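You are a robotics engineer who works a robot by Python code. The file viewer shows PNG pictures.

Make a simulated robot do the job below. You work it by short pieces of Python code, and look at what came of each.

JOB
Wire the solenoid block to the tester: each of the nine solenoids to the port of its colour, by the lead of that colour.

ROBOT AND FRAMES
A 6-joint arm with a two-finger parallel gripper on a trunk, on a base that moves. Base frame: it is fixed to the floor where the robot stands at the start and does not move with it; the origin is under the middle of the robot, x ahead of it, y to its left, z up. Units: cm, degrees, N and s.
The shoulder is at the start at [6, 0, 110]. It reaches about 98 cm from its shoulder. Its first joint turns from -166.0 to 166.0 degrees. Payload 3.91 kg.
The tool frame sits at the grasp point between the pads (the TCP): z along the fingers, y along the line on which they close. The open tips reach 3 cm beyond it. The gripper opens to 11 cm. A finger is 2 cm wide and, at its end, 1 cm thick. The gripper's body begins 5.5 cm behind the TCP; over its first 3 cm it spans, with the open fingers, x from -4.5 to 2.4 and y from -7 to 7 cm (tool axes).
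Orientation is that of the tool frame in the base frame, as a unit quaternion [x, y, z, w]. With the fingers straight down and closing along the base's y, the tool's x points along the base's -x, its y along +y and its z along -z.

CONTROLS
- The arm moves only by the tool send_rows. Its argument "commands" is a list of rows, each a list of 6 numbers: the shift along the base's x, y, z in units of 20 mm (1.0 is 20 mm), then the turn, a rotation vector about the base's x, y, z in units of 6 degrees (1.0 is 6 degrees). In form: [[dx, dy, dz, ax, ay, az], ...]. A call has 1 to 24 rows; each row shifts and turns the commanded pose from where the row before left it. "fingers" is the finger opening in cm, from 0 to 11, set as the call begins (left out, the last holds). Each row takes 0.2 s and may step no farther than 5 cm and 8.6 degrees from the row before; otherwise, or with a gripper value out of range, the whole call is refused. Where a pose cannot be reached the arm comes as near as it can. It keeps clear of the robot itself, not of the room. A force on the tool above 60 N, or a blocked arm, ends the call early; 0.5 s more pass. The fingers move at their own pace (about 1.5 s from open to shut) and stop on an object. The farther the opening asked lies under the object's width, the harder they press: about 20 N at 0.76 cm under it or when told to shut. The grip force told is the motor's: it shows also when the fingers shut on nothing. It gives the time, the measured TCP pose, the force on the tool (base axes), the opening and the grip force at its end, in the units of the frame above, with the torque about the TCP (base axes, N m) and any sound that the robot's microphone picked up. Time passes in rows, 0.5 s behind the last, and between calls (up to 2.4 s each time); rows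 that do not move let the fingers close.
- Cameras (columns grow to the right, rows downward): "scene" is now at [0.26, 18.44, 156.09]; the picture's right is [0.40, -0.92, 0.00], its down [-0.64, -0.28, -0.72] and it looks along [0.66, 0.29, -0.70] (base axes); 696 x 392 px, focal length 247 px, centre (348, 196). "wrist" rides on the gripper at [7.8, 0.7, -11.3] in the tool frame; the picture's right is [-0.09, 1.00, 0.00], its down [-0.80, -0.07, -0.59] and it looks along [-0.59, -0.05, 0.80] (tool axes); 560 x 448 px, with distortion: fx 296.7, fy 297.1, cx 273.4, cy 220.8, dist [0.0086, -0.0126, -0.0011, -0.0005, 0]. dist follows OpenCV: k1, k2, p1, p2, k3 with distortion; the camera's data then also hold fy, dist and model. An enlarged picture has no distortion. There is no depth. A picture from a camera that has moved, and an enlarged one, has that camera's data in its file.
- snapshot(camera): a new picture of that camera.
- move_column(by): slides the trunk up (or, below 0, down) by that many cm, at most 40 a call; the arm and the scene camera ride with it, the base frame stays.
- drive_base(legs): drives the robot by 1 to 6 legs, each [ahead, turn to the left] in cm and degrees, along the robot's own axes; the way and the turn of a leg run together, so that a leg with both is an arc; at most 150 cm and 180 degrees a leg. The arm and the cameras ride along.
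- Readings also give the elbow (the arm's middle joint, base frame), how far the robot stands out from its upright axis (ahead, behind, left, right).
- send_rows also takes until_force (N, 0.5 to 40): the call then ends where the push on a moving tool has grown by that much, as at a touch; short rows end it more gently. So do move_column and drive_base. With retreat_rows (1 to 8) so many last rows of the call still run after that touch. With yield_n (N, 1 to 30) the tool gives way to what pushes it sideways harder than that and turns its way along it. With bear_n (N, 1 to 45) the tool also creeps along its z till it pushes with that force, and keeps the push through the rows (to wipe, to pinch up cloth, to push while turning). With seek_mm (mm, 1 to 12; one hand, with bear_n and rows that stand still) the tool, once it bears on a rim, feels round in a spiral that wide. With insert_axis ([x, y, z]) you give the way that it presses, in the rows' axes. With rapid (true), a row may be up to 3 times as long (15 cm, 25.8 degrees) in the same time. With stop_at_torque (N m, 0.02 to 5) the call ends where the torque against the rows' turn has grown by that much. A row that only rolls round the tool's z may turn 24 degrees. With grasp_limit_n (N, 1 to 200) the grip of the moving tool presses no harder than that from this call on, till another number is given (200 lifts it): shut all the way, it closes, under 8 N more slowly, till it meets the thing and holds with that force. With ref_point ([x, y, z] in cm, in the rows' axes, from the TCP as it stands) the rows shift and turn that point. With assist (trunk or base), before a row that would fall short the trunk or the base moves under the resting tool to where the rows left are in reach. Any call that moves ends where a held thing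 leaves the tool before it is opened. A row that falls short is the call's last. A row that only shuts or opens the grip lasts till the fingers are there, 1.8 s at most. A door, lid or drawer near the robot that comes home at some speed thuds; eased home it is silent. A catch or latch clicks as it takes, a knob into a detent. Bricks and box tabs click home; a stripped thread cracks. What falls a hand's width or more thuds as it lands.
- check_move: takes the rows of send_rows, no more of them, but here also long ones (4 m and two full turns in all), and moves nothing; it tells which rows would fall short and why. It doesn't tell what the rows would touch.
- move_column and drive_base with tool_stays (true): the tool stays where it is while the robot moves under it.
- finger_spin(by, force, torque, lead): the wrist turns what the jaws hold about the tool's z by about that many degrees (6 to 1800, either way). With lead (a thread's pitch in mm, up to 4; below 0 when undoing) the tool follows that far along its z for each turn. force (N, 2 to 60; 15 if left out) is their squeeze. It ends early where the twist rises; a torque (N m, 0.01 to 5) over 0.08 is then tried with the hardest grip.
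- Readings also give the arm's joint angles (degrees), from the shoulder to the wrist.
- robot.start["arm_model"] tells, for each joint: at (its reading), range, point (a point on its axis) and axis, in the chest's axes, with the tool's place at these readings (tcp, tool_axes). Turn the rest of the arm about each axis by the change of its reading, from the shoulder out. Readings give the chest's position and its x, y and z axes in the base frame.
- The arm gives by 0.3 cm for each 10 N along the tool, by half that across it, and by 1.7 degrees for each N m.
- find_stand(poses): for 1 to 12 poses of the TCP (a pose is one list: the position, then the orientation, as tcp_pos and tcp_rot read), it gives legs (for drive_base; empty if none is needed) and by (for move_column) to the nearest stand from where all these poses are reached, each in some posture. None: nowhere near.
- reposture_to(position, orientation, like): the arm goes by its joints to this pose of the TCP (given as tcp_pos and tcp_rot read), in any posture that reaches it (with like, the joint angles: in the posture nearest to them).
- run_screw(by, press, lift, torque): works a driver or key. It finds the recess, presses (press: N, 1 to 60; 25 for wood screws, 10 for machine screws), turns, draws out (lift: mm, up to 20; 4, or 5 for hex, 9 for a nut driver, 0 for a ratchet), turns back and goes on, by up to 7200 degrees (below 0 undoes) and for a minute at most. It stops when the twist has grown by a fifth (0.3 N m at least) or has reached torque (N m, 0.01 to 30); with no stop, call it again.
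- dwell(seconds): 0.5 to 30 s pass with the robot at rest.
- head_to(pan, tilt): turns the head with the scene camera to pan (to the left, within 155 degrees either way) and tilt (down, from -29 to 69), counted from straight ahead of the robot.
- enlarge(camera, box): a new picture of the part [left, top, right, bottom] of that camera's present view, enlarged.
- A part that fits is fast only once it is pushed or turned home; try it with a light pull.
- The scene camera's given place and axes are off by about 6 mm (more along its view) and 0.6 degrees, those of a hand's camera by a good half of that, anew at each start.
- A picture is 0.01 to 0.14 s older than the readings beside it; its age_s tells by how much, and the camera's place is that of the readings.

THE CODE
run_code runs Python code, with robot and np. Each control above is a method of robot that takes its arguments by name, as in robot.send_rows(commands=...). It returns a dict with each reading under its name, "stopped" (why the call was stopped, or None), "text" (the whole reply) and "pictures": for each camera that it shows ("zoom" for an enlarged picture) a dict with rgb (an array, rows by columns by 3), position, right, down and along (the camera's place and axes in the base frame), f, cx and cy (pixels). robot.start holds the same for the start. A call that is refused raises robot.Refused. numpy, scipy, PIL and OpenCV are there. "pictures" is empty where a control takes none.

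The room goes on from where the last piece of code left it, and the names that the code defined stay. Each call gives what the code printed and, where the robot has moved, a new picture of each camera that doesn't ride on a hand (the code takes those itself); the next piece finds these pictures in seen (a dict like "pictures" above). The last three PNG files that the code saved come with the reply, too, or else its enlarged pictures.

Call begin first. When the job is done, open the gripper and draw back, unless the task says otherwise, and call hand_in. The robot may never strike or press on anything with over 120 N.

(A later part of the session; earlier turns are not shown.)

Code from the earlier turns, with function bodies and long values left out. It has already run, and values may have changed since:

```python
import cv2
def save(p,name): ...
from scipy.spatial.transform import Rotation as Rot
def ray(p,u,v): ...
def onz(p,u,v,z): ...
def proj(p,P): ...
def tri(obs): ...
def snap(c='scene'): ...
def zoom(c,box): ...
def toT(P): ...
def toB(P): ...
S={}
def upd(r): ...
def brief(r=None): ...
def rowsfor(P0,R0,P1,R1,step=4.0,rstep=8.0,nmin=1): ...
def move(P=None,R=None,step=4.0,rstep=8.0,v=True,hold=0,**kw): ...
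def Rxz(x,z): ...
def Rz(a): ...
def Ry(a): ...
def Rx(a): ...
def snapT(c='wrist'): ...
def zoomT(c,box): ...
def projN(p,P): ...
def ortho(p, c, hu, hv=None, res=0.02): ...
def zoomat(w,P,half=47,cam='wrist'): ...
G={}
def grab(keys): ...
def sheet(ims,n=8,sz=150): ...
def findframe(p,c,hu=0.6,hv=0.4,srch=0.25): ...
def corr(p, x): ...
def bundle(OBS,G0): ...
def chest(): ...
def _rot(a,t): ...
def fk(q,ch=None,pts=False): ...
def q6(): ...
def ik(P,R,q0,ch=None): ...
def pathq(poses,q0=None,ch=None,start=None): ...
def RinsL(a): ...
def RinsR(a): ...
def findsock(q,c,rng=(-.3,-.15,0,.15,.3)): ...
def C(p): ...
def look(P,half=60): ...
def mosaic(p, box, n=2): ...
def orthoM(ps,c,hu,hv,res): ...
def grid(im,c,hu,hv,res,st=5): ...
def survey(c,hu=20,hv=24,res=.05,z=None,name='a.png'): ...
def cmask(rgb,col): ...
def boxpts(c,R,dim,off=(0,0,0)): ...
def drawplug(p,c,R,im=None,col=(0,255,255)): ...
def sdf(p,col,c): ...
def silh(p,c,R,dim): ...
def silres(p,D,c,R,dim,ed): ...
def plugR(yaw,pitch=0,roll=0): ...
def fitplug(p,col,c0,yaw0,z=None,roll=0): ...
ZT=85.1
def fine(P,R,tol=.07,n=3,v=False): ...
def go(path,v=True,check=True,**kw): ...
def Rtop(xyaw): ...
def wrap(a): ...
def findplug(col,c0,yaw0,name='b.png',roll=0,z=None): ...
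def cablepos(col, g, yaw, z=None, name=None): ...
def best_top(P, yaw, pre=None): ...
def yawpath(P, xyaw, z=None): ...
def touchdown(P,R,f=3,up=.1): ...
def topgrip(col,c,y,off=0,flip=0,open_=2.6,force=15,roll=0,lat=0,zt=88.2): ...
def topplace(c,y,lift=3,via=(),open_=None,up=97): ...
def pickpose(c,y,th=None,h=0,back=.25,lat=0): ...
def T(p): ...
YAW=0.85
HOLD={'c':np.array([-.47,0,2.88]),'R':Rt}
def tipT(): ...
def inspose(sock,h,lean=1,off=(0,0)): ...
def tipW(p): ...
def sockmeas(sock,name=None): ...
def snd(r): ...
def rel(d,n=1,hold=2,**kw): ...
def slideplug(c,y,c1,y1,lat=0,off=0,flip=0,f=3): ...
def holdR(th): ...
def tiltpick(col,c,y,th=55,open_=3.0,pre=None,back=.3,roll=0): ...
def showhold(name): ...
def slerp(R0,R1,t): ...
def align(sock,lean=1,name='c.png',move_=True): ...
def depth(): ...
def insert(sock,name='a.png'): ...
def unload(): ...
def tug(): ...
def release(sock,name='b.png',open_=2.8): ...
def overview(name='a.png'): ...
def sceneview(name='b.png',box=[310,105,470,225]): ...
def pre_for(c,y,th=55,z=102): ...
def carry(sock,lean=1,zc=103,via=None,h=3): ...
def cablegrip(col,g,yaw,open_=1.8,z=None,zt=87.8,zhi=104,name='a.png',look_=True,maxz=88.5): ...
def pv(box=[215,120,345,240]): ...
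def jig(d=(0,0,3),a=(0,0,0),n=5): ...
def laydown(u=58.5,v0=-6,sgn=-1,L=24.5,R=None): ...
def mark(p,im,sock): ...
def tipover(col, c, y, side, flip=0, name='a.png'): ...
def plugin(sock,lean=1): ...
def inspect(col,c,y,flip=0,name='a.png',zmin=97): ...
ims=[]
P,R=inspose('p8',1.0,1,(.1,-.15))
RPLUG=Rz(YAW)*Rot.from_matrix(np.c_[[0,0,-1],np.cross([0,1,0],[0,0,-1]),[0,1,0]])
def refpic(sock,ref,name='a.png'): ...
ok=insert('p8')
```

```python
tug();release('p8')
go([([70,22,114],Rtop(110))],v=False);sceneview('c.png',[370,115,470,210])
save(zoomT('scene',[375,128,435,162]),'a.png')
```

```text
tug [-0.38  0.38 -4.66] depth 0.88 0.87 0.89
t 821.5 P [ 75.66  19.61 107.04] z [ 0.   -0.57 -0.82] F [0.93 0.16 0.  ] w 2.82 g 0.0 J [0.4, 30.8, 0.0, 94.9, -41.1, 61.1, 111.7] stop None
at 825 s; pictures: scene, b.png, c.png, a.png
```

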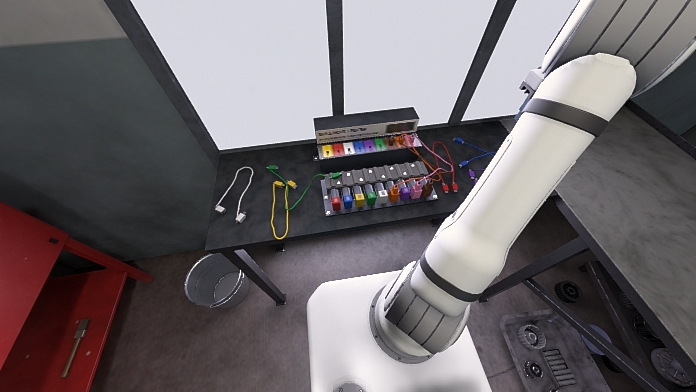

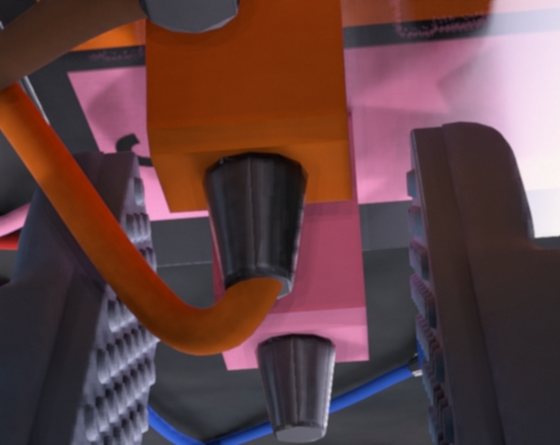

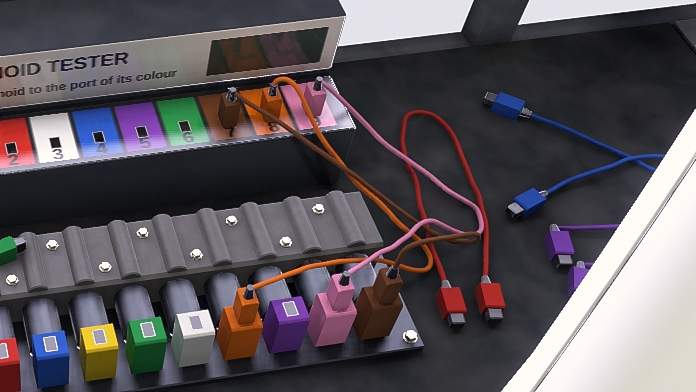

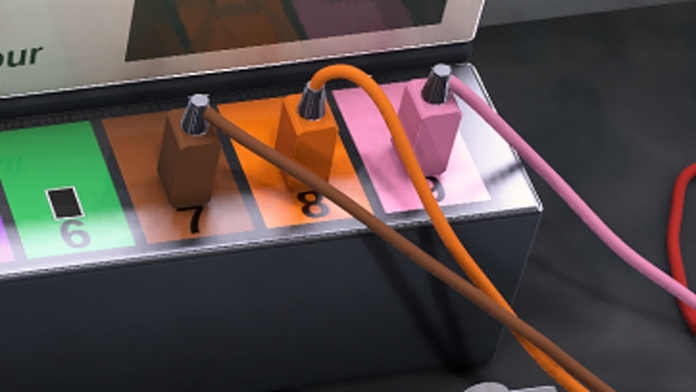

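```python
go([([62,25,118],Rtop(180)),([62,57,108],Ry(8)*Rtop(180))],fingers=11,hold=2)
ps=survey([65,56],hu=17,hv=21,res=.04,name='a.png',z=ZT+.6)
```

```text
t 829.5 P [ 61.95  57.05 108.21] z [-0.14 -0.01 -0.99] F [-0.84 -0.89  0.2 ] w 10.96 g 0.0 J [-29.4, 22.5, 0.0, 100.6, 4.0, 64.2, 27.6] stop None
at 829 s; pictures: scene, a.png
```

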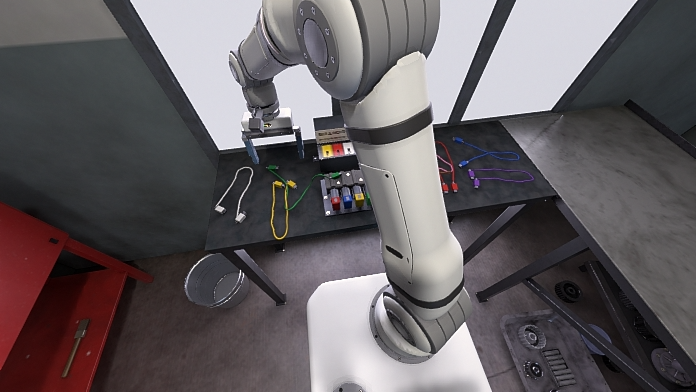

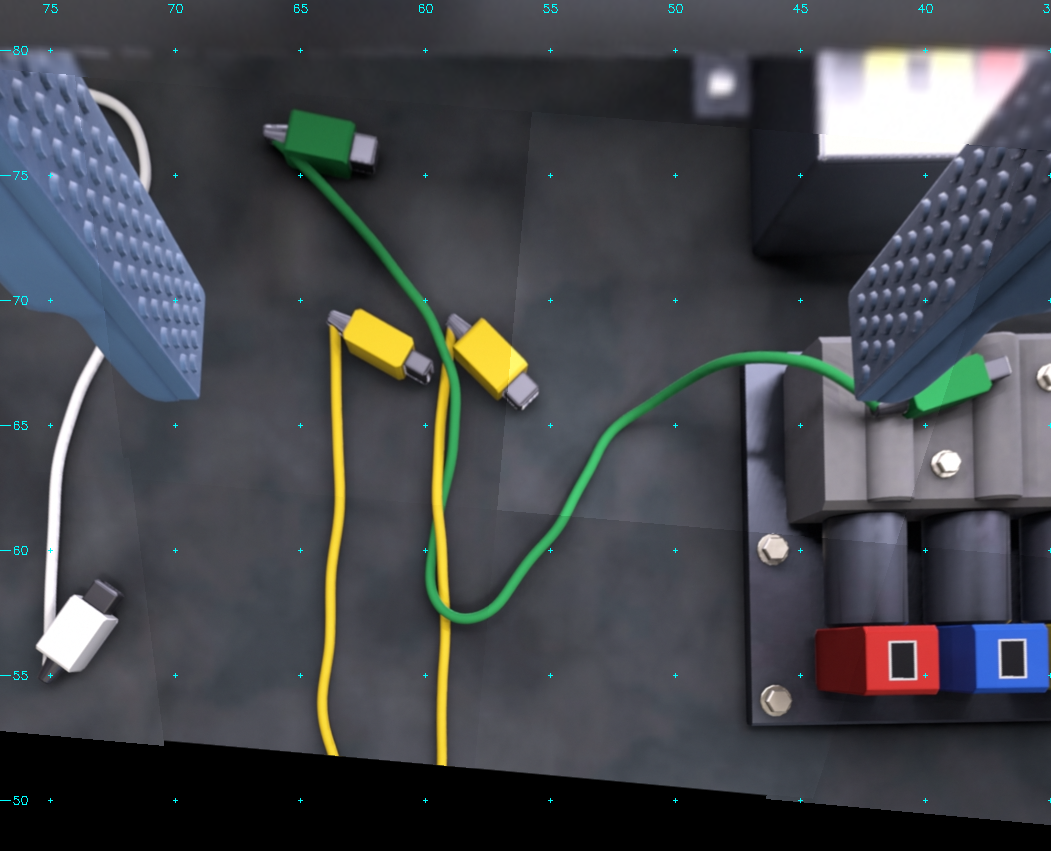

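```python
cablegrip('green',[59,56.2],140,open_=2.0,z=86.0,maxz=88.7)
ims=[];R=S['R']
for P in([61,56,95],[64,55,103],[67,56,110],[68,58,115]):
    r=go([(P,R)],step=.8);ims.append(pv([215,110,360,250]));print(snd(r))
save(np.hstack(ims),'c.png')
```

```text
green cable [59.06 56.27 86.  ] 145.4 [-0.16 -0.09 -0.01]
STOP: stopped in row 7: the force on the tool changed by as much as was asked; the commanded pose now lies on the ro
t 835.8 P [58.93 56.4  88.03] z [ 0. -0. -1.] F [-0.79  0.12  0.4 ] w 1.95 g 0.0 J [-32.1, 36.3, 0.0, 117.4, -0.6, 26.6, 72.2] stop stopped in row 7: the force on the tool changed by as much as was asked; the commanded pose now lies on the row's line, as far along as the tool got
t 837.5 P [58.95 56.42 88.03] z [ 0. -0. -1.] F [0.07 0.49 0.7 ] w 0.29 g 20.0 J [-32.0, 36.3, 0.0, 117.4, -0.5, 26.5, 72.2] stop None
t 839.8 P [61.01 55.88 94.93] z [ 0. -0. -1.] F [-0.48  0.17 -0.2 ] w 0.29 g 19.4 J [-30.3, 29.4, 0.0, 114.0, -0.4, 36.8, 70.3] stop None
[]
t 842.4 P [ 64.09  55.01 103.17] z [ 0. -0. -1.] F [ 0.65 -0.4  -0.8 ] w 0.29 g 20.0 J [-27.7, 24.1, 0.0, 106.8, -0.3, 49.3, 67.5] stop None
[]
t 844.9 P [ 66.87  55.9  109.81] z [ 0. -0. -1.] F [-0.07  0.21 -0.1 ] w 0.29 g 19.6 J [-27.2, 23.1, 0.0, 96.4, -0.3, 60.7, 67.0] stop None
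[]
t 846.9 P [ 67.99  58.15 115.13] z [ 0. -0. -1.] F [-0.32  0.55 -1.3 ] w 0.29 g 20.4 J [-28.7, 23.4, 0.0, 87.5, -0.3, 69.4, 68.4] stop None
[]
at 847 s; pictures: scene, a.png, b.png, c.png
```

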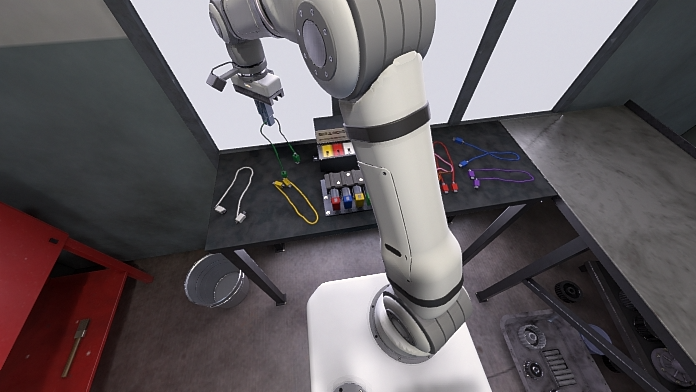

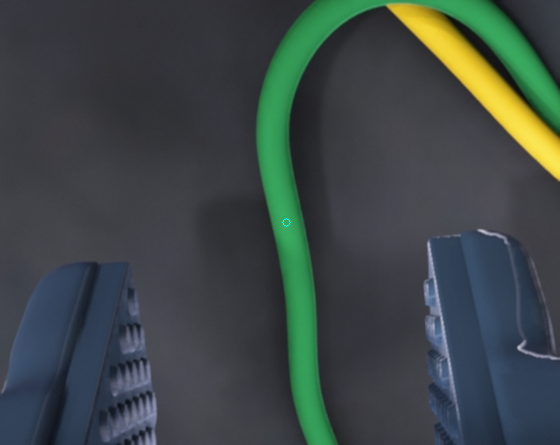

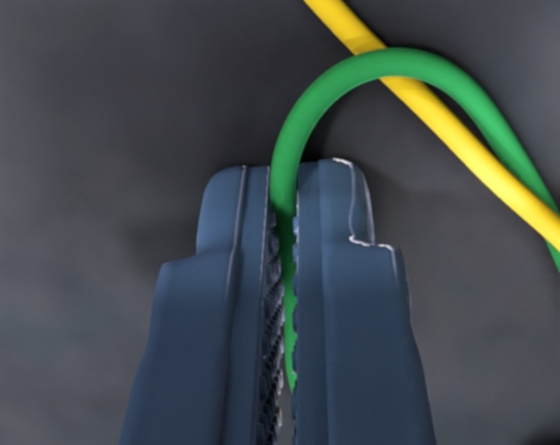

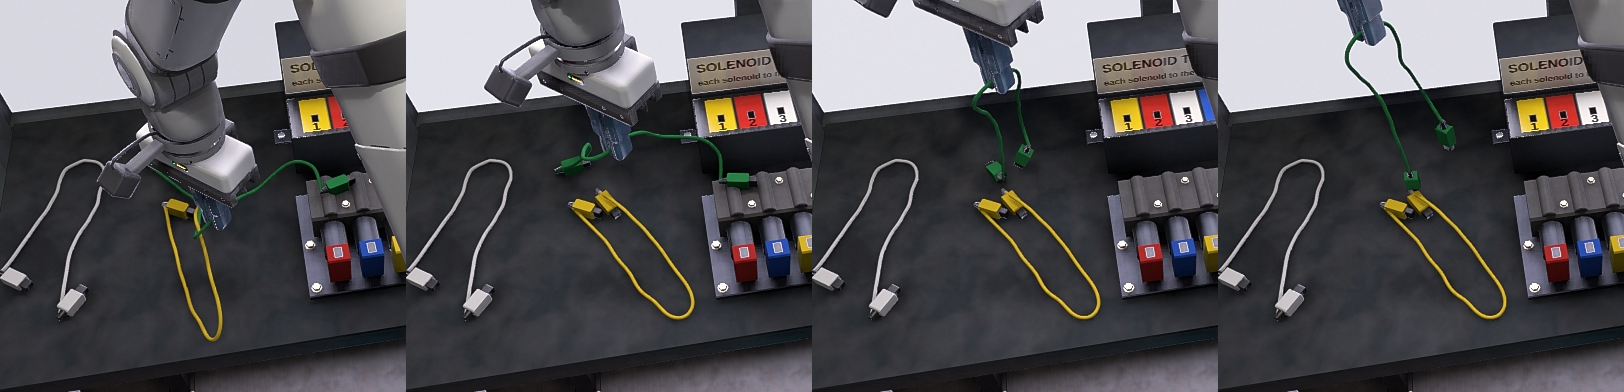

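```python
R=Rtop(159)
go([([62,56,136],Rtop(140)),([58,30,137],Rtop(145)),([60,-6,137],R),([70,-6,121],R),([73,-5,118],R)],step=1.6,rstep=5,v=False)
upd(robot.dwell(seconds=6));save(snapT(),'b.png')
a=np.array([73.5,-4.]);dd=np.array([-5,-20.]);dd/=np.linalg.norm(dd)
go([(np.r_[a+dd*s,88+h],R) for s,h in [(1.5,27),(5,23),(10,19),(15,13),(19,6),(20.5,1.2)]],step=1.2)
rel([0,0,0],1,3,fingers=1.6)
go([(S['P']+[-2,2,8],R),([62,-8,112],Ry(5)*Rtop(180))],v=False);rel([0,0,0],1,6,fingers=11)
ps=survey([68,-8],hu=19,hv=24,name='a.png')
```

```text
t 876.0 P [ 68.56 -23.81  89.16] z [-0.  0. -1.] F [0.3  0.66 0.7 ] w 0.29 g 19.9 J [48.6, 68.9, 0.0, 44.5, -0.1, 66.8, -27.6] stop None
at 882 s; pictures: scene, b.png, a.png
```

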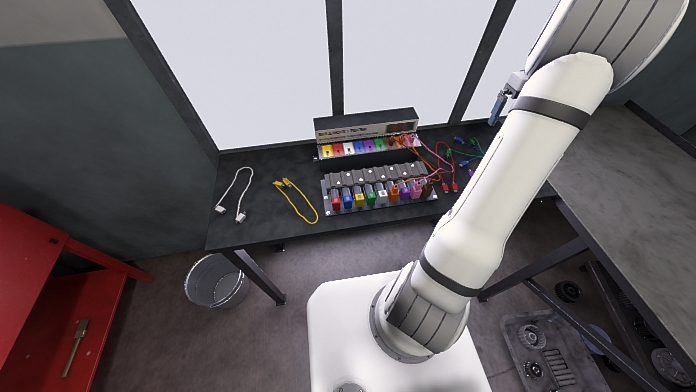

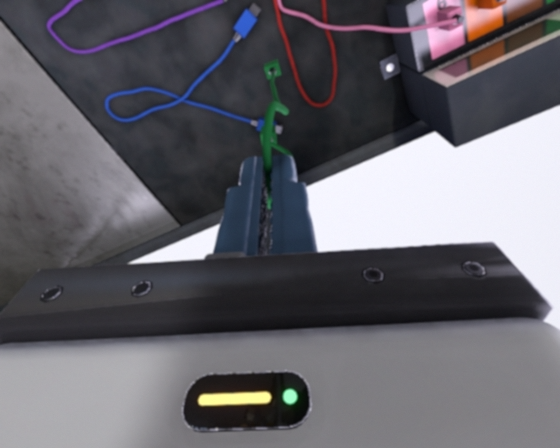

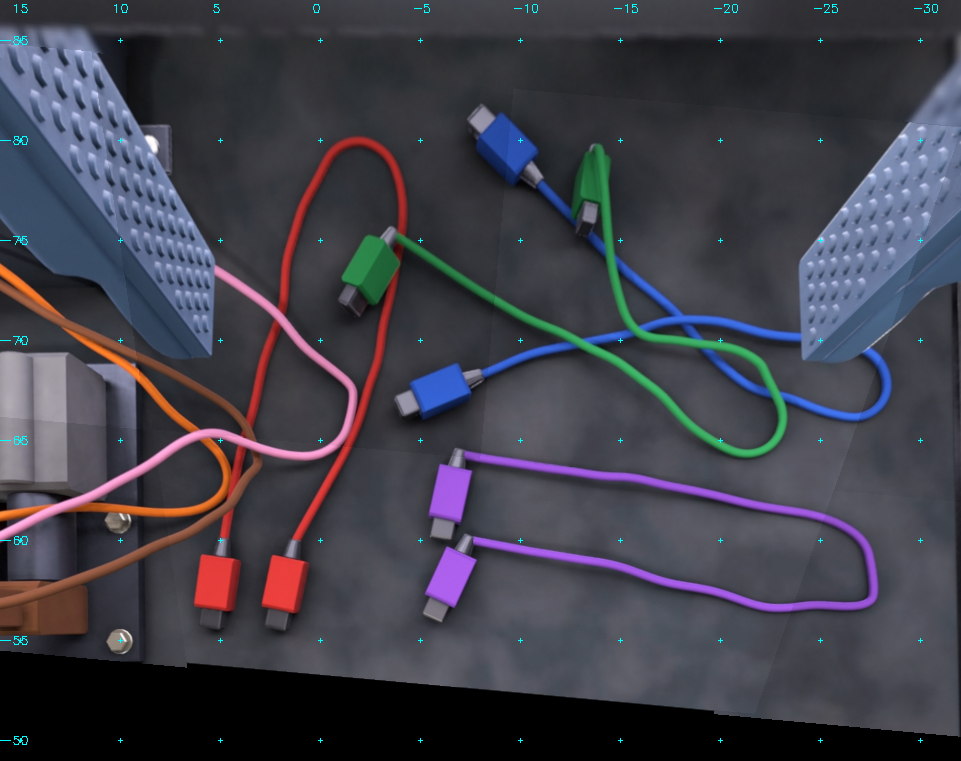

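```python
c,y,roll=inspect('green',[73.4,-2.5],150,name='c.png',zmin=104)
if roll==0:
    c,y=topgrip('green',c,y,off=.2,open_=2.5,zt=88.55)
    topplace([73.6,-7.6],60,lift=2.5,up=95)
    c,y,roll=inspect('green',[73.6,-7.6],60,name='c.png',zmin=95);save(snapT(),'a.png')
```

```text
green roll 0 [73.61 -2.67 85.72] 156.0 fits [np.float64(0.069), np.float64(0.072)]
green plug [73.64 -2.7  85.72] 156.8 fit 0.07
no touch 88.68
t 891.4 P [73.57 -2.82 88.63] z [-0. -0. -1.] F [ 0.17 -0.23  0.  ] w 1.21 g 14.1 J [32.5, 52.7, 0.0, 79.5, -0.1, 47.7, -9.5] stop None
no touch 88.82
t 898.8 P [73.75 -7.33 94.77] z [-0.01  0.   -1.  ] F [ 0.64  0.21 -0.7 ] w 2.21 g 0.0 J [35.8, 51.3, 0.0, 71.1, -0.1, 57.7, 84.7] stop None
green roll 90 [73.9  -7.1  85.92] 61.3 fits [np.float64(0.08), np.float64(0.051)]
at 900 s; pictures: scene, b.png, c.png, a.png
```

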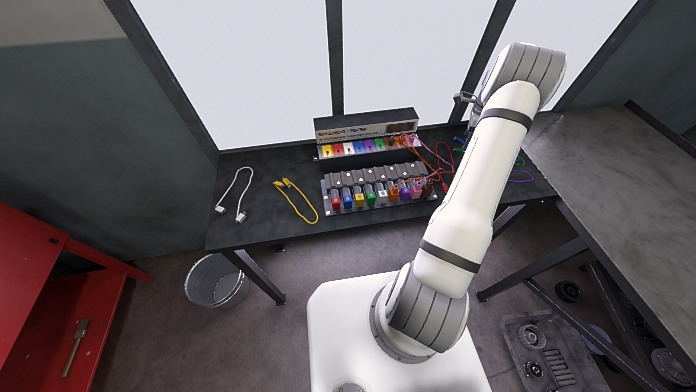

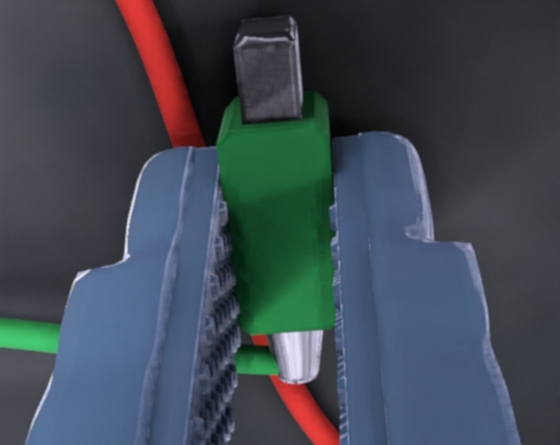

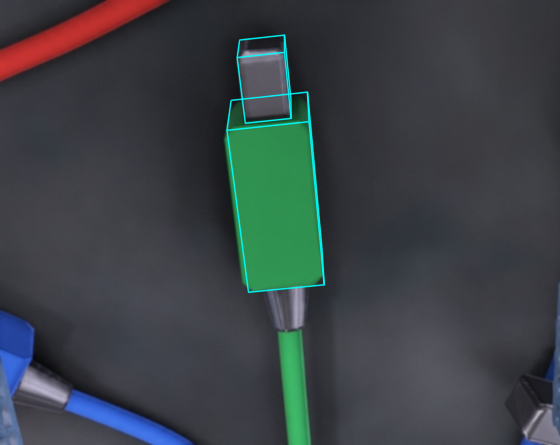

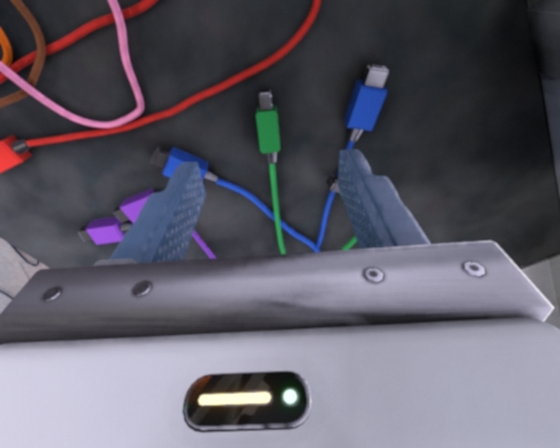

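```python
c,y=tipover('green',c,y,-1,name=None)
c,y,roll=inspect('green',c,y,name='c.png',zmin=94)
assert roll==0
tiltpick('green',c,y,pre=pre_for(c,y,z=97))
print(S['r']['width'])
```

```text
green plug [73.96 -7.08 85.92] 62.1 fit 0.03
t 909.5 P [74.12 -7.18 89.81] z [ 0.01 -0.   -1.  ] F [-0.61 -0.01  0.7 ] w 0.02 g 15.6 J [35.5, 55.6, 0.0, 71.5, 0.1, 52.5, -7.9] stop None
green roll 0 [74.74 -7.76 85.72] 51.5 fits [np.float64(0.041), np.float64(0.088)]
green plug [74.74 -7.78 85.72] 51.6 fit 0.042
green plug [74.79 -7.92 85.72] 51.5 fit 0.047
STOP: stopped in row 5: the force on the tool changed by as much as was asked; the commanded pose now lies on the ro
touch 87.64
corner z 85.1497848258209
in tool [-0.44 -0.09  2.98] along 0.3 hold [-0.44  0.04  2.91]
t 923.6 P [73.49 -9.84 87.71] z [ 0.51  0.64 -0.57] F [ 0.3  -0.04  0.8 ] w 1.52 g 19.9 J [51.5, 70.2, 0.0, 59.4, 55.1, 77.3, 50.2] stop None
1.52
at 925 s; pictures: scene, c.png, a.png, b.png
```

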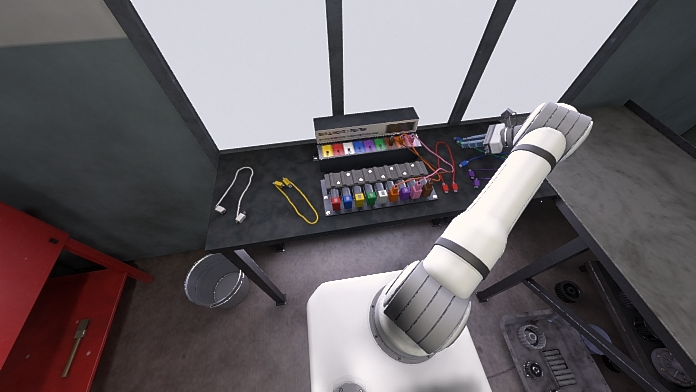

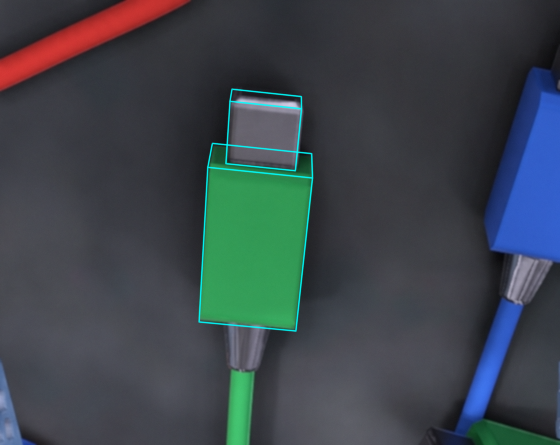

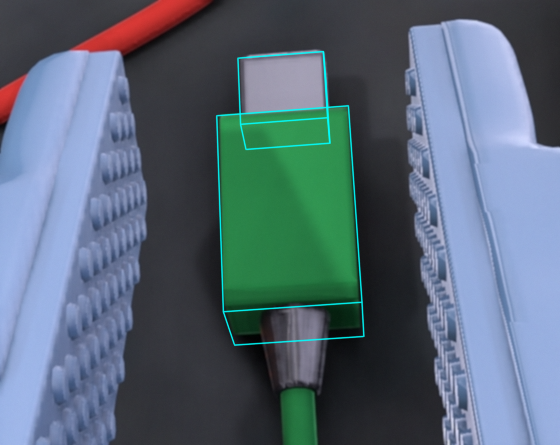

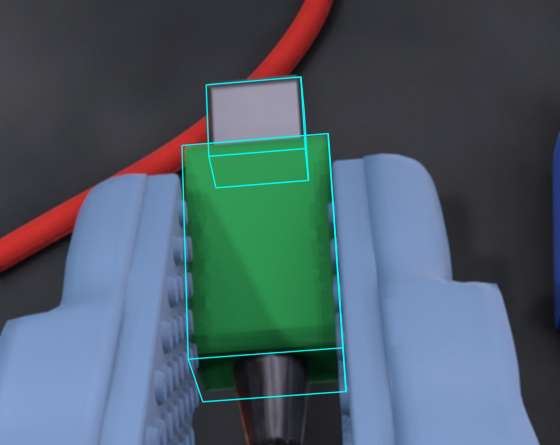

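```python
carry('p5',zc=104,via=[([69,-2,106],Rtop(75)),([68,14,107],Rtop(90)),([69,25,105],RinsL(25))])
if plugin('p5'):
    go([([70,24,114],Rtop(110)),([65,-2,114],Ry(5)*Rtop(180))],fingers=11,hold=2)
    ps=survey([68,-2],hu=18,hv=24,name='c.png')
```

```text
t 933.9 P [75.25 26.64 99.57] z [ 0.   -0.57 -0.82] F [0.03 0.2  0.  ] w 1.51 g 19.9 J [-6.8, 36.9, 0.0, 97.8, -42.5, 57.9, 123.3] stop None
p5 ok True seen-model [ 0.03 -0.06  0.  ] size [1.3  0.88] q 69 | sock-tip [ 0.09 -0.14 -1.11] by size [ 0.09 -0.14 -1.11] | reading tip [ 0.05 -0.02  1.16]
p5 ok True seen-model [-0.01 -0.02  0.  ] size [1.29 0.87] q 67 | sock-tip [-0.02  0.03 -1.03] by size [-0.03 -0.07 -1.1 ] | reading tip [ 0.21 -0.17  1.08]
first stop depth 0.06 [-0.35  0.36 -1.2 ] True
not in
at 938 s; pictures: scene, c.png, a.png
```

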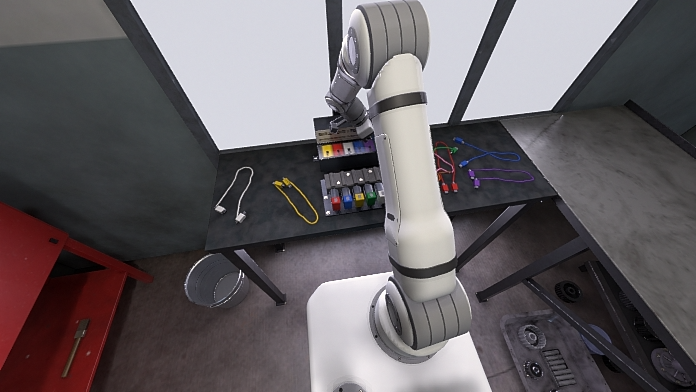

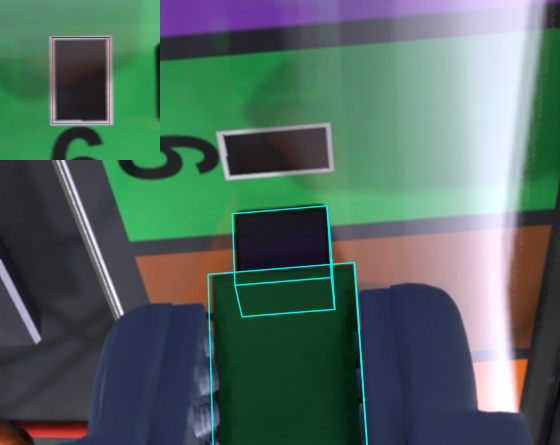

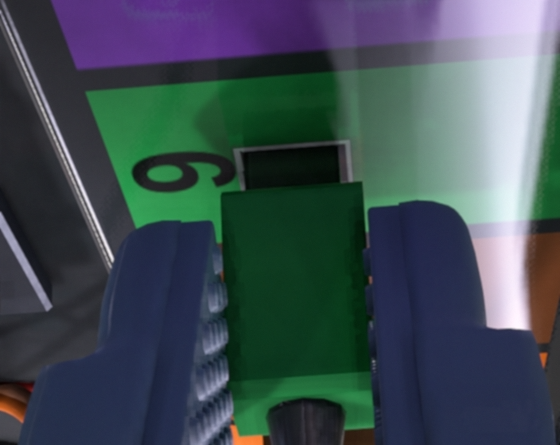

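```python
def pushhome(sock,name='a.png'):
    z0=S['P'][2]
    for i in range(4):
        z1=S['P'][2];r=rel([0,0,-1.7],14,0,until_force=19);print('push travel',round(z0-S['P'][2],2),toT(r['wrist_force']),bool(r['stopped']),snd(r))
        if i>0 and r['stopped'] and z1-S['P'][2]<.06:break
    save(look(G[sock]+[0,0,1],60)[1],name)
    return z0-S['P'][2]>.42
def insert(sock,name='a.png'):
    r=rel([0,0,-(S['h']+.8)],12,0,until_force=5);print('first stop depth',round(depth(),2),toT(r['wrist_force']),bool(r['stopped']))
    if depth()<0:
        save(look(G[sock]+[0,0,1],60)[1],name);return False
    return pushhome(sock,name) or depth()>.92
if pushhome('p5'):
    tug();release('p5')
    go([([70,24,114],Rtop(110)),([65,-2,114],Ry(5)*Rtop(180))],fingers=11,hold=2)
    ps=survey([68,-2],hu=18,hv=24,name='c.png')
```

```text
push travel 0.79 [-1.68 -1.06  0.4 ] True []
push travel 0.84 [-0.48 -0.53  1.2 ] True []
tug [-0.38  0.23 -2.04] depth 0.89 0.88 0.9
t 952.1 P [ 75.24  31.04 107.02] z [ 0.01 -0.57 -0.82] F [ 0.49 -0.07 -0.5 ] w 2.8 g 0.1 J [-11.2, 31.4, 0.0, 93.8, -38.0, 66.8, 119.4] stop None
t 955.6 P [ 65.09  -1.91 114.08] z [-0.09 -0.01 -1.  ] F [ 0.6   0.62 -0.3 ] w 11.0 g 0.1 J [35.4, 27.8, 0.0, 82.2, -3.3, 73.9, -34.7] stop None
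at 956 s; pictures: scene, a.png, b.png, c.png
```

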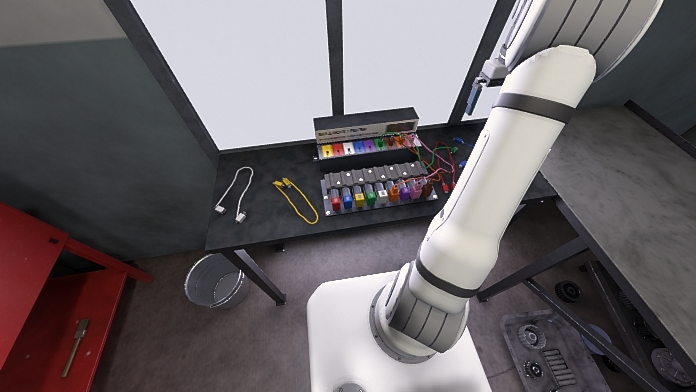

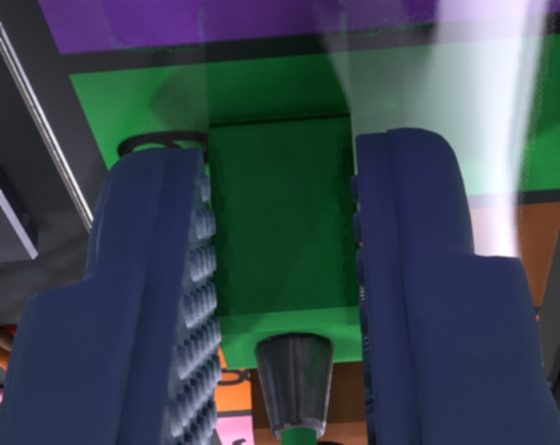

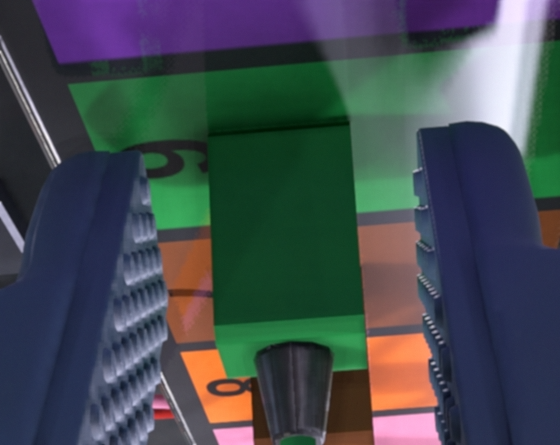

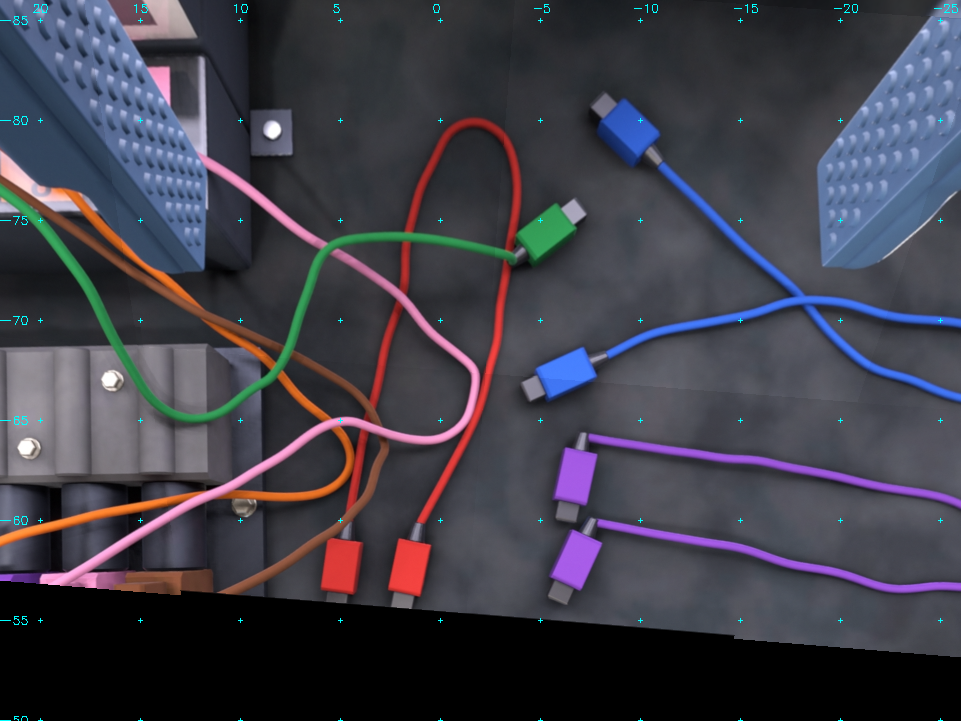

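```python
c,y,roll=inspect('green',[74.3,-5.3],-52,flip=180,name='c.png',zmin=104)
c,y=topgrip('green',c,y,off=.5,flip=180,open_=2.5,zt=88.55,roll=roll)
topplace([74.5,-7.5],5,lift=1.5,up=95)
c,y,roll=inspect('green',[74.5,-7.5],5,flip=180,name='c.png',zmin=95);save(snapT(),'a.png')
```

```text
green roll 0 [74.55 -5.11 85.72] -52.1 fits [np.float64(0.047), np.float64(0.077)]
green plug [74.48 -5.11 85.72] -52.6 fit 0.038
no touch 88.54
t 965.0 P [74.86 -5.49 88.5 ] z [-0.01 -0.   -1.  ] F [-0.44  0.47  1.  ] w 1.53 g 12.8 J [33.9, 56.5, 0.0, 71.7, -0.2, 52.1, 18.9] stop None
no touch 88.6
t 971.0 P [74.84 -7.5  94.93] z [ 0. -0. -1.] F [ 0.46 -0.27  0.  ] w 2.54 g 0.0 J [35.2, 52.8, 0.0, 68.1, -0.1, 58.8, -40.4] stop None
green roll 0 [74.54 -7.29 85.72] 1.2 fits [np.float64(0.041), np.float64(0.086)]
at 972 s; pictures: scene, b.png, c.png, a.png
```

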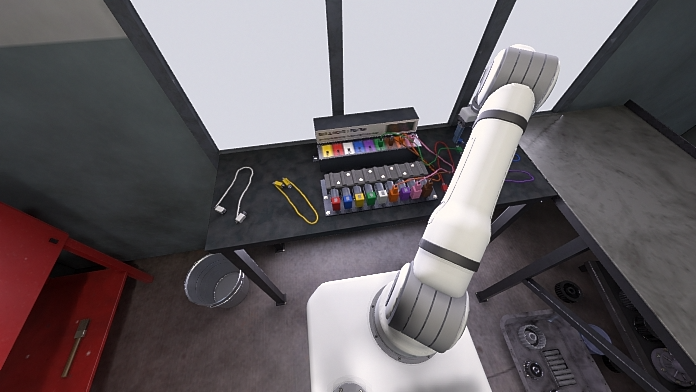

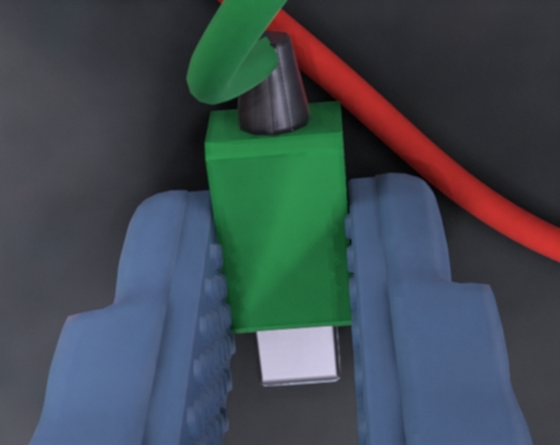

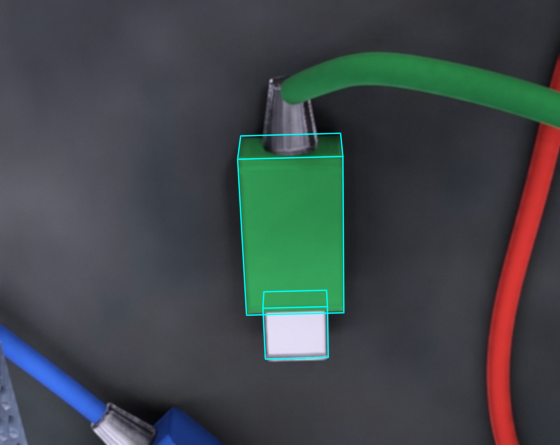

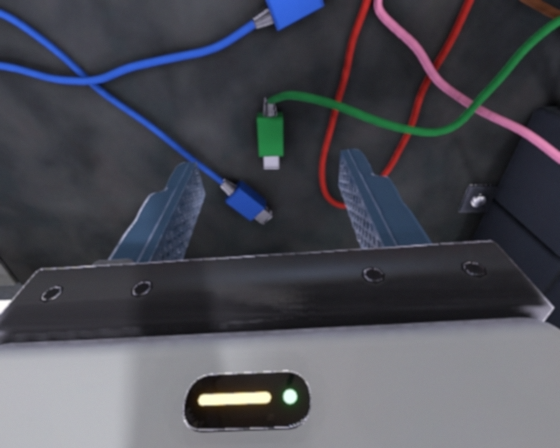

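```python
pre=[([74,-7.5,102],S['R'])];go(pre,v=False)
pre=yawpath([72,-7.5,102],60)+[([72,-7.5,100],pickpose(c,35,35)[1])]
tiltpick('green',c,y,pre=pre)
assert 1.4<S['r']['width']<1.6
carry('s3',zc=104,via=[([69,-2,107],Rtop(70)),([63,14,108],Rtop(90)),([60,30,105],RinsL(20))])
plugin('s3')
```

```text
green plug [74.55 -7.38 85.72] 1.3 fit 0.053
green plug [74.68 -7.44 85.72] 4.9 fit 0.052
STOP: stopped in row 5: the force on the tool changed by as much as was asked; the commanded pose now lies on the ro
touch 87.59
corner z 85.12610354947428
in tool [-0.47 -0.01  3.  ] along 0.3 hold [-0.44  0.04  2.91]
t 985.5 P [72.41 -7.66 87.65] z [ 0.81  0.07 -0.58] F [ 0.69 -0.1   0.6 ] w 1.51 g 19.5 J [48.4, 53.6, 0.0, 99.5, 105.0, 42.7, 32.3] stop None
t 997.6 P [55.99 33.97 97.82] z [ 0.01 -0.57 -0.82] F [ 0.73 -0.51 -1.  ] w 1.51 g 19.4 J [-20.9, 21.8, 0.0, 130.8, -44.2, 50.3, 145.7] stop None
s3 ok True seen-model [ 0.13 -0.01  0.  ] size [1.29 0.87] q 127 | sock-tip [ 0.12  0.02 -1.06] by size [ 0.12 -0.08 -1.13] | reading tip [ 0.09 -0.11  1.26]
s3 ok True seen-model [0.09 0.06 0.  ] size [1.28 0.87] q 127 | sock-tip [ 0.1   0.13 -1.06] by size [ 0.1  -0.04 -1.19] | reading tip [-0.04 -0.04  1.31]
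s3 ok True seen-model [ 0.03 -0.    0.  ] size [1.29 0.87] q 120 | sock-tip [-0.02  0.1  -1.05] by size [-0.02  0.02 -1.11] | reading tip [ 0.14 -0.05  1.11]
first stop depth 0.46 [-0.72  0.61 -3.2 ] True
push travel 0.58 [-0.79 -1.2   0.  ] True []
push travel 0.61 [-1.21 -0.63  0.1 ] True []
tug [-0.19  0.44 -5.95] depth 1.05 1.2 1.23
t 1016.4 P [ 56.2   38.31 105.04] z [ 0.01 -0.58 -0.82] F [-0.38  0.16 -0.5 ] w 2.81 g 0.1 J [-26.9, 14.9, 0.0, 124.9, -35.8, 62.5, 139.5] stop None
at 1016 s; pictures: scene, c.png, a.png, b.png
```

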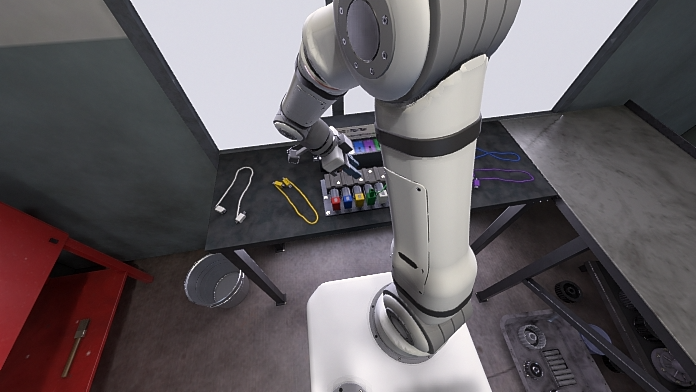

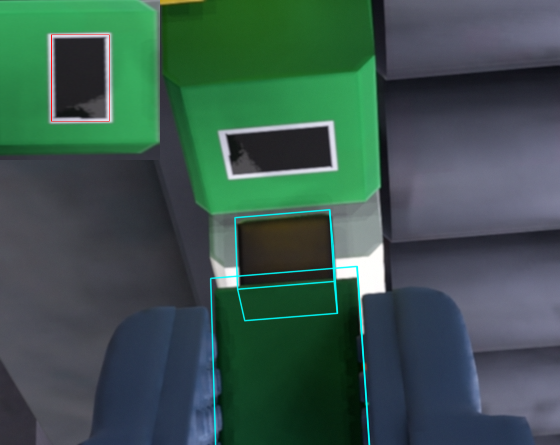

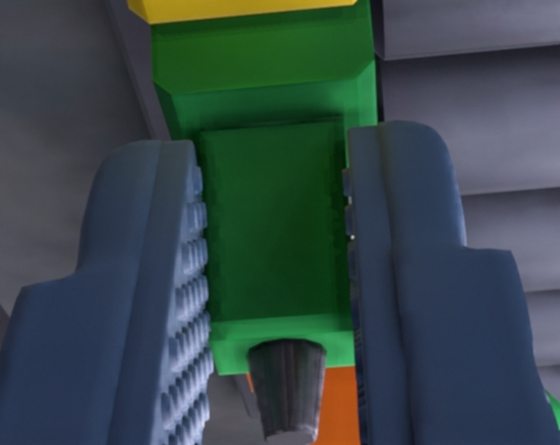

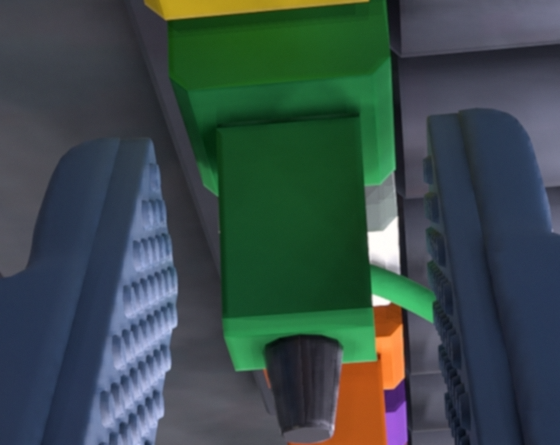

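```python
go([([58,36,114],Rtop(110))],v=False);overview('a.png');sceneview('b.png',[335,115,475,220])
go([([61,-6,110],Ry(5)*Rtop(180))],hold=2);ps=survey([66,-6],hu=18,hv=24,name='c.png')
```

```text
t 1024.2 P [ 60.91  -6.13 110.01] z [-0.09  0.   -1.  ] F [1.01 0.66 1.1 ] w 10.95 g 0.1 J [41.3, 28.8, 0.0, 87.2, -3.3, 68.0, -39.9] stop None
at 1024 s; pictures: scene, a.png, b.png, c.png
```

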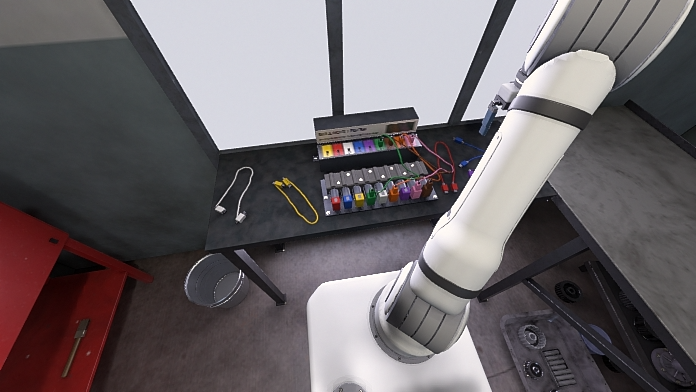

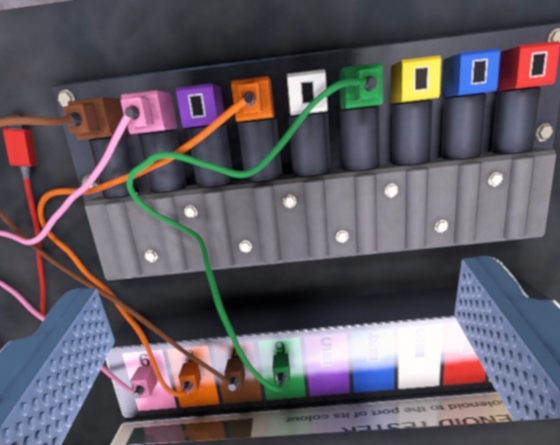

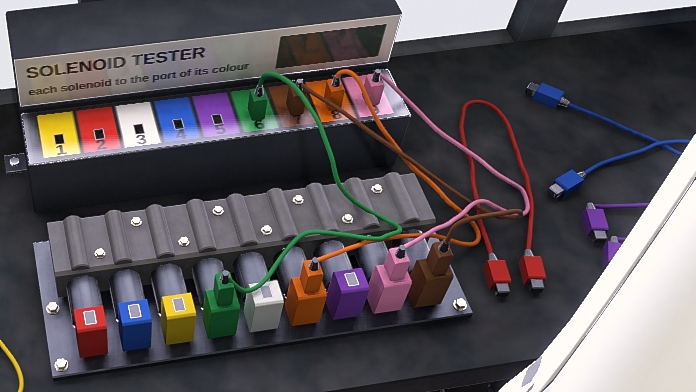

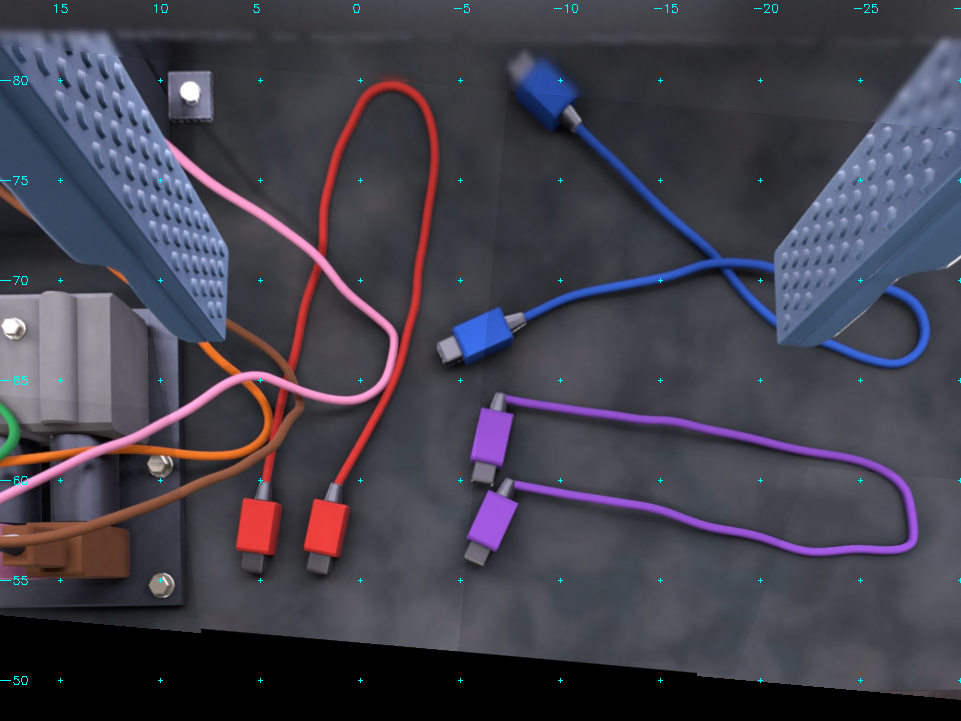

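```python
c,y,roll=inspect('purple',[58,-6.6],155,name='c.png',zmin=100)
c,y=topgrip('purple',c,y,off=.2,open_=2.5,zt=88.55,roll=roll);w1=S['r']['width']
topplace([55,-6],88,lift=1.5,up=95)
c,y,roll=inspect('purple',[62.3,-6.6],172,name='c.png',zmin=95)
c,y=topgrip('purple',c,y,off=.2,open_=2.5,zt=88.55,roll=roll);w2=S['r']['width']
topplace([62,-5.5],88,lift=1.5,up=98)
rel([0,0,0],1,5,fingers=9);save(snapT(),'a.png');print(w1,w2)
```

```text
purple roll 0 [58.12 -6.66 85.72] 155.6 fits [np.float64(0.035), np.float64(0.088)]
purple plug [58.13 -6.54 85.72] 155.4 fit 0.035
no touch 88.67
t 1032.6 P [57.9  -6.6  88.64] z [-0.01  0.01 -1.  ] F [ 0.19 -0.74  0.4 ] w 1.52 g 13.2 J [44.9, 42.5, 0.0, 101.8, 0.2, 36.3, -20.6] stop None
no touch 88.7
t 1039.0 P [55.1  -5.83 95.13] z [ 0.01  0.01 -1.  ] F [-0.12 -0.79  0.2 ] w 2.54 g 0.1 J [46.7, 33.2, 0.0, 106.7, 0.6, 39.9, 44.8] stop None
purple roll 0 [62.26 -6.51 85.72] 167.7 fits [np.float64(0.038), np.float64(0.085)]
purple plug [62.31 -6.52 85.72] 167.5 fit 0.035
no touch 88.55
t 1048.6 P [62.   -6.52 88.6 ] z [ 0. -0. -1.] F [-0.24  0.44  0.8 ] w 1.54 g 12.7 J [42.1, 45.1, 0.0, 96.0, 0.2, 38.7, -30.0] stop None
no touch 88.68
t 1055.8 P [62.15 -5.24 98.3 ] z [ 0. -0. -1.] F [-0.32 -0.76  0.3 ] w 2.54 g 0.1 J [41.1, 35.3, 0.0, 96.2, 0.0, 48.2, 50.6] stop None
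1.52 1.54
at 1058 s; pictures: scene, c.png, b.png, a.png
```

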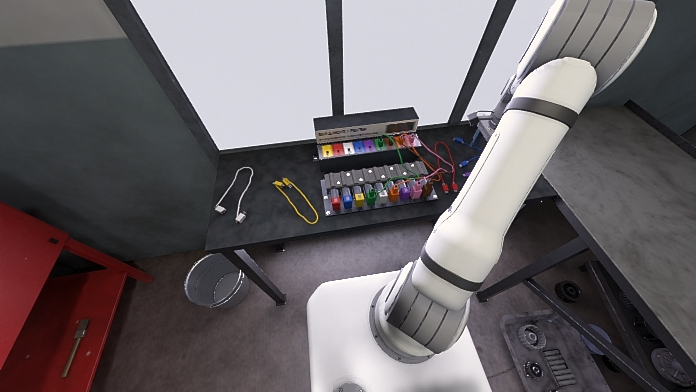

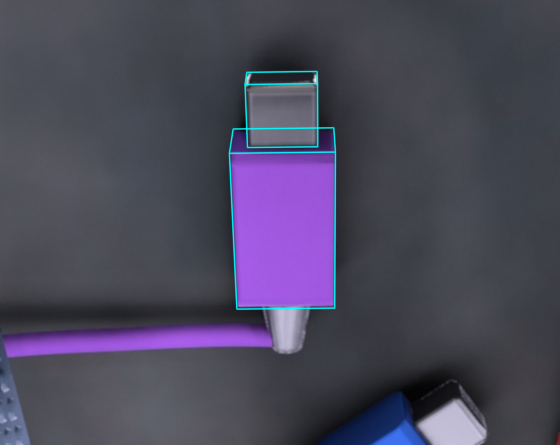

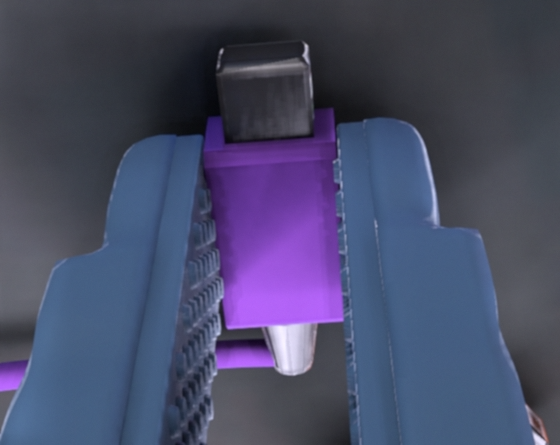

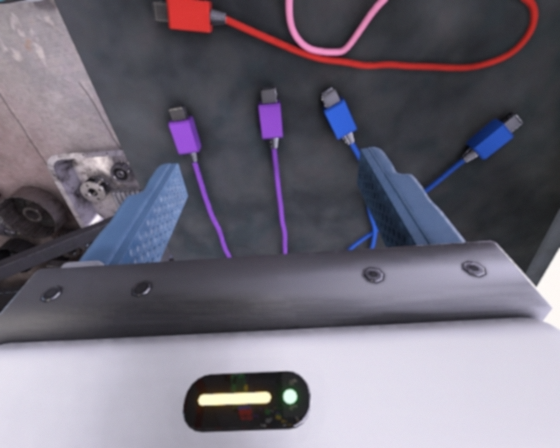

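```python
c,y=np.array([55,-5.9,85.7]),88
tiltpick('purple',c,y,pre=pre_for(c,y,z=98))
assert 1.4<S['r']['width']<1.6
carry('s6',zc=104,via=[([56,2,106],Rtop(90)),([56,16,107],Rtop(90))],h=6.5)
print(sockmeas('s6','b.png')[:3])
P,R=inspose('s6',1.0,1,(.1,-.13));go([(P,R)],step=.6,until_force=3)
z=refpic('s6',['s5'],'c.png')
```

```text
purple plug [55.08 -6.13 85.72] 90.9 fit 0.042
purple plug [55.27 -6.11 85.72] 91.2 fit 0.047
STOP: stopped in row 5: the force on the tool changed by as much as was asked; the commanded pose now lies on the ro
touch 87.47
corner z 85.07903933623233
in tool [-0.31 -0.03  2.85] along 0.27 hold [-0.45  0.04  2.89]
t 1066.0 P [55.22 -8.42 87.61] z [-0.03  0.82 -0.57] F [ 0.17 -0.23  0.5 ] w 1.52 g 20.1 J [57.5, 66.8, 0.0, 66.9, 24.8, 96.4, 22.0] stop None
t 1074.8 P [ 56.27  22.45 101.23] z [ 0.   -0.57 -0.82] F [-0.07  0.21 -0.4 ] w 1.51 g 19.8 J [-3.7, 15.0, 0.0, 133.5, -51.6, 46.8, 134.0] stop None
s6 ok False seen-model [ 0.02 -0.08  0.  ] size [1.22 0.87] q 1 | sock-tip [ 0.07 -0.09 -6.45] by size [ 0.03 -1.   -7.47] | reading tip [0.09 0.02 6.47]
(array([ 0.07, -0.09, -6.45]), array([ 0.03, -1.  , -7.47]), np.False_)
t 1077.5 P [56.25 22.44 95.74] z [ 0.01 -0.57 -0.82] F [-0.   -0.71  0.1 ] w 1.51 g 20.2 J [-3.7, 22.8, 0.0, 135.1, -60.1, 41.4, 145.8] stop None
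model sock - tip [-0.08  0.02 -0.91]
at 1078 s; pictures: scene, a.png, b.png, c.png
```

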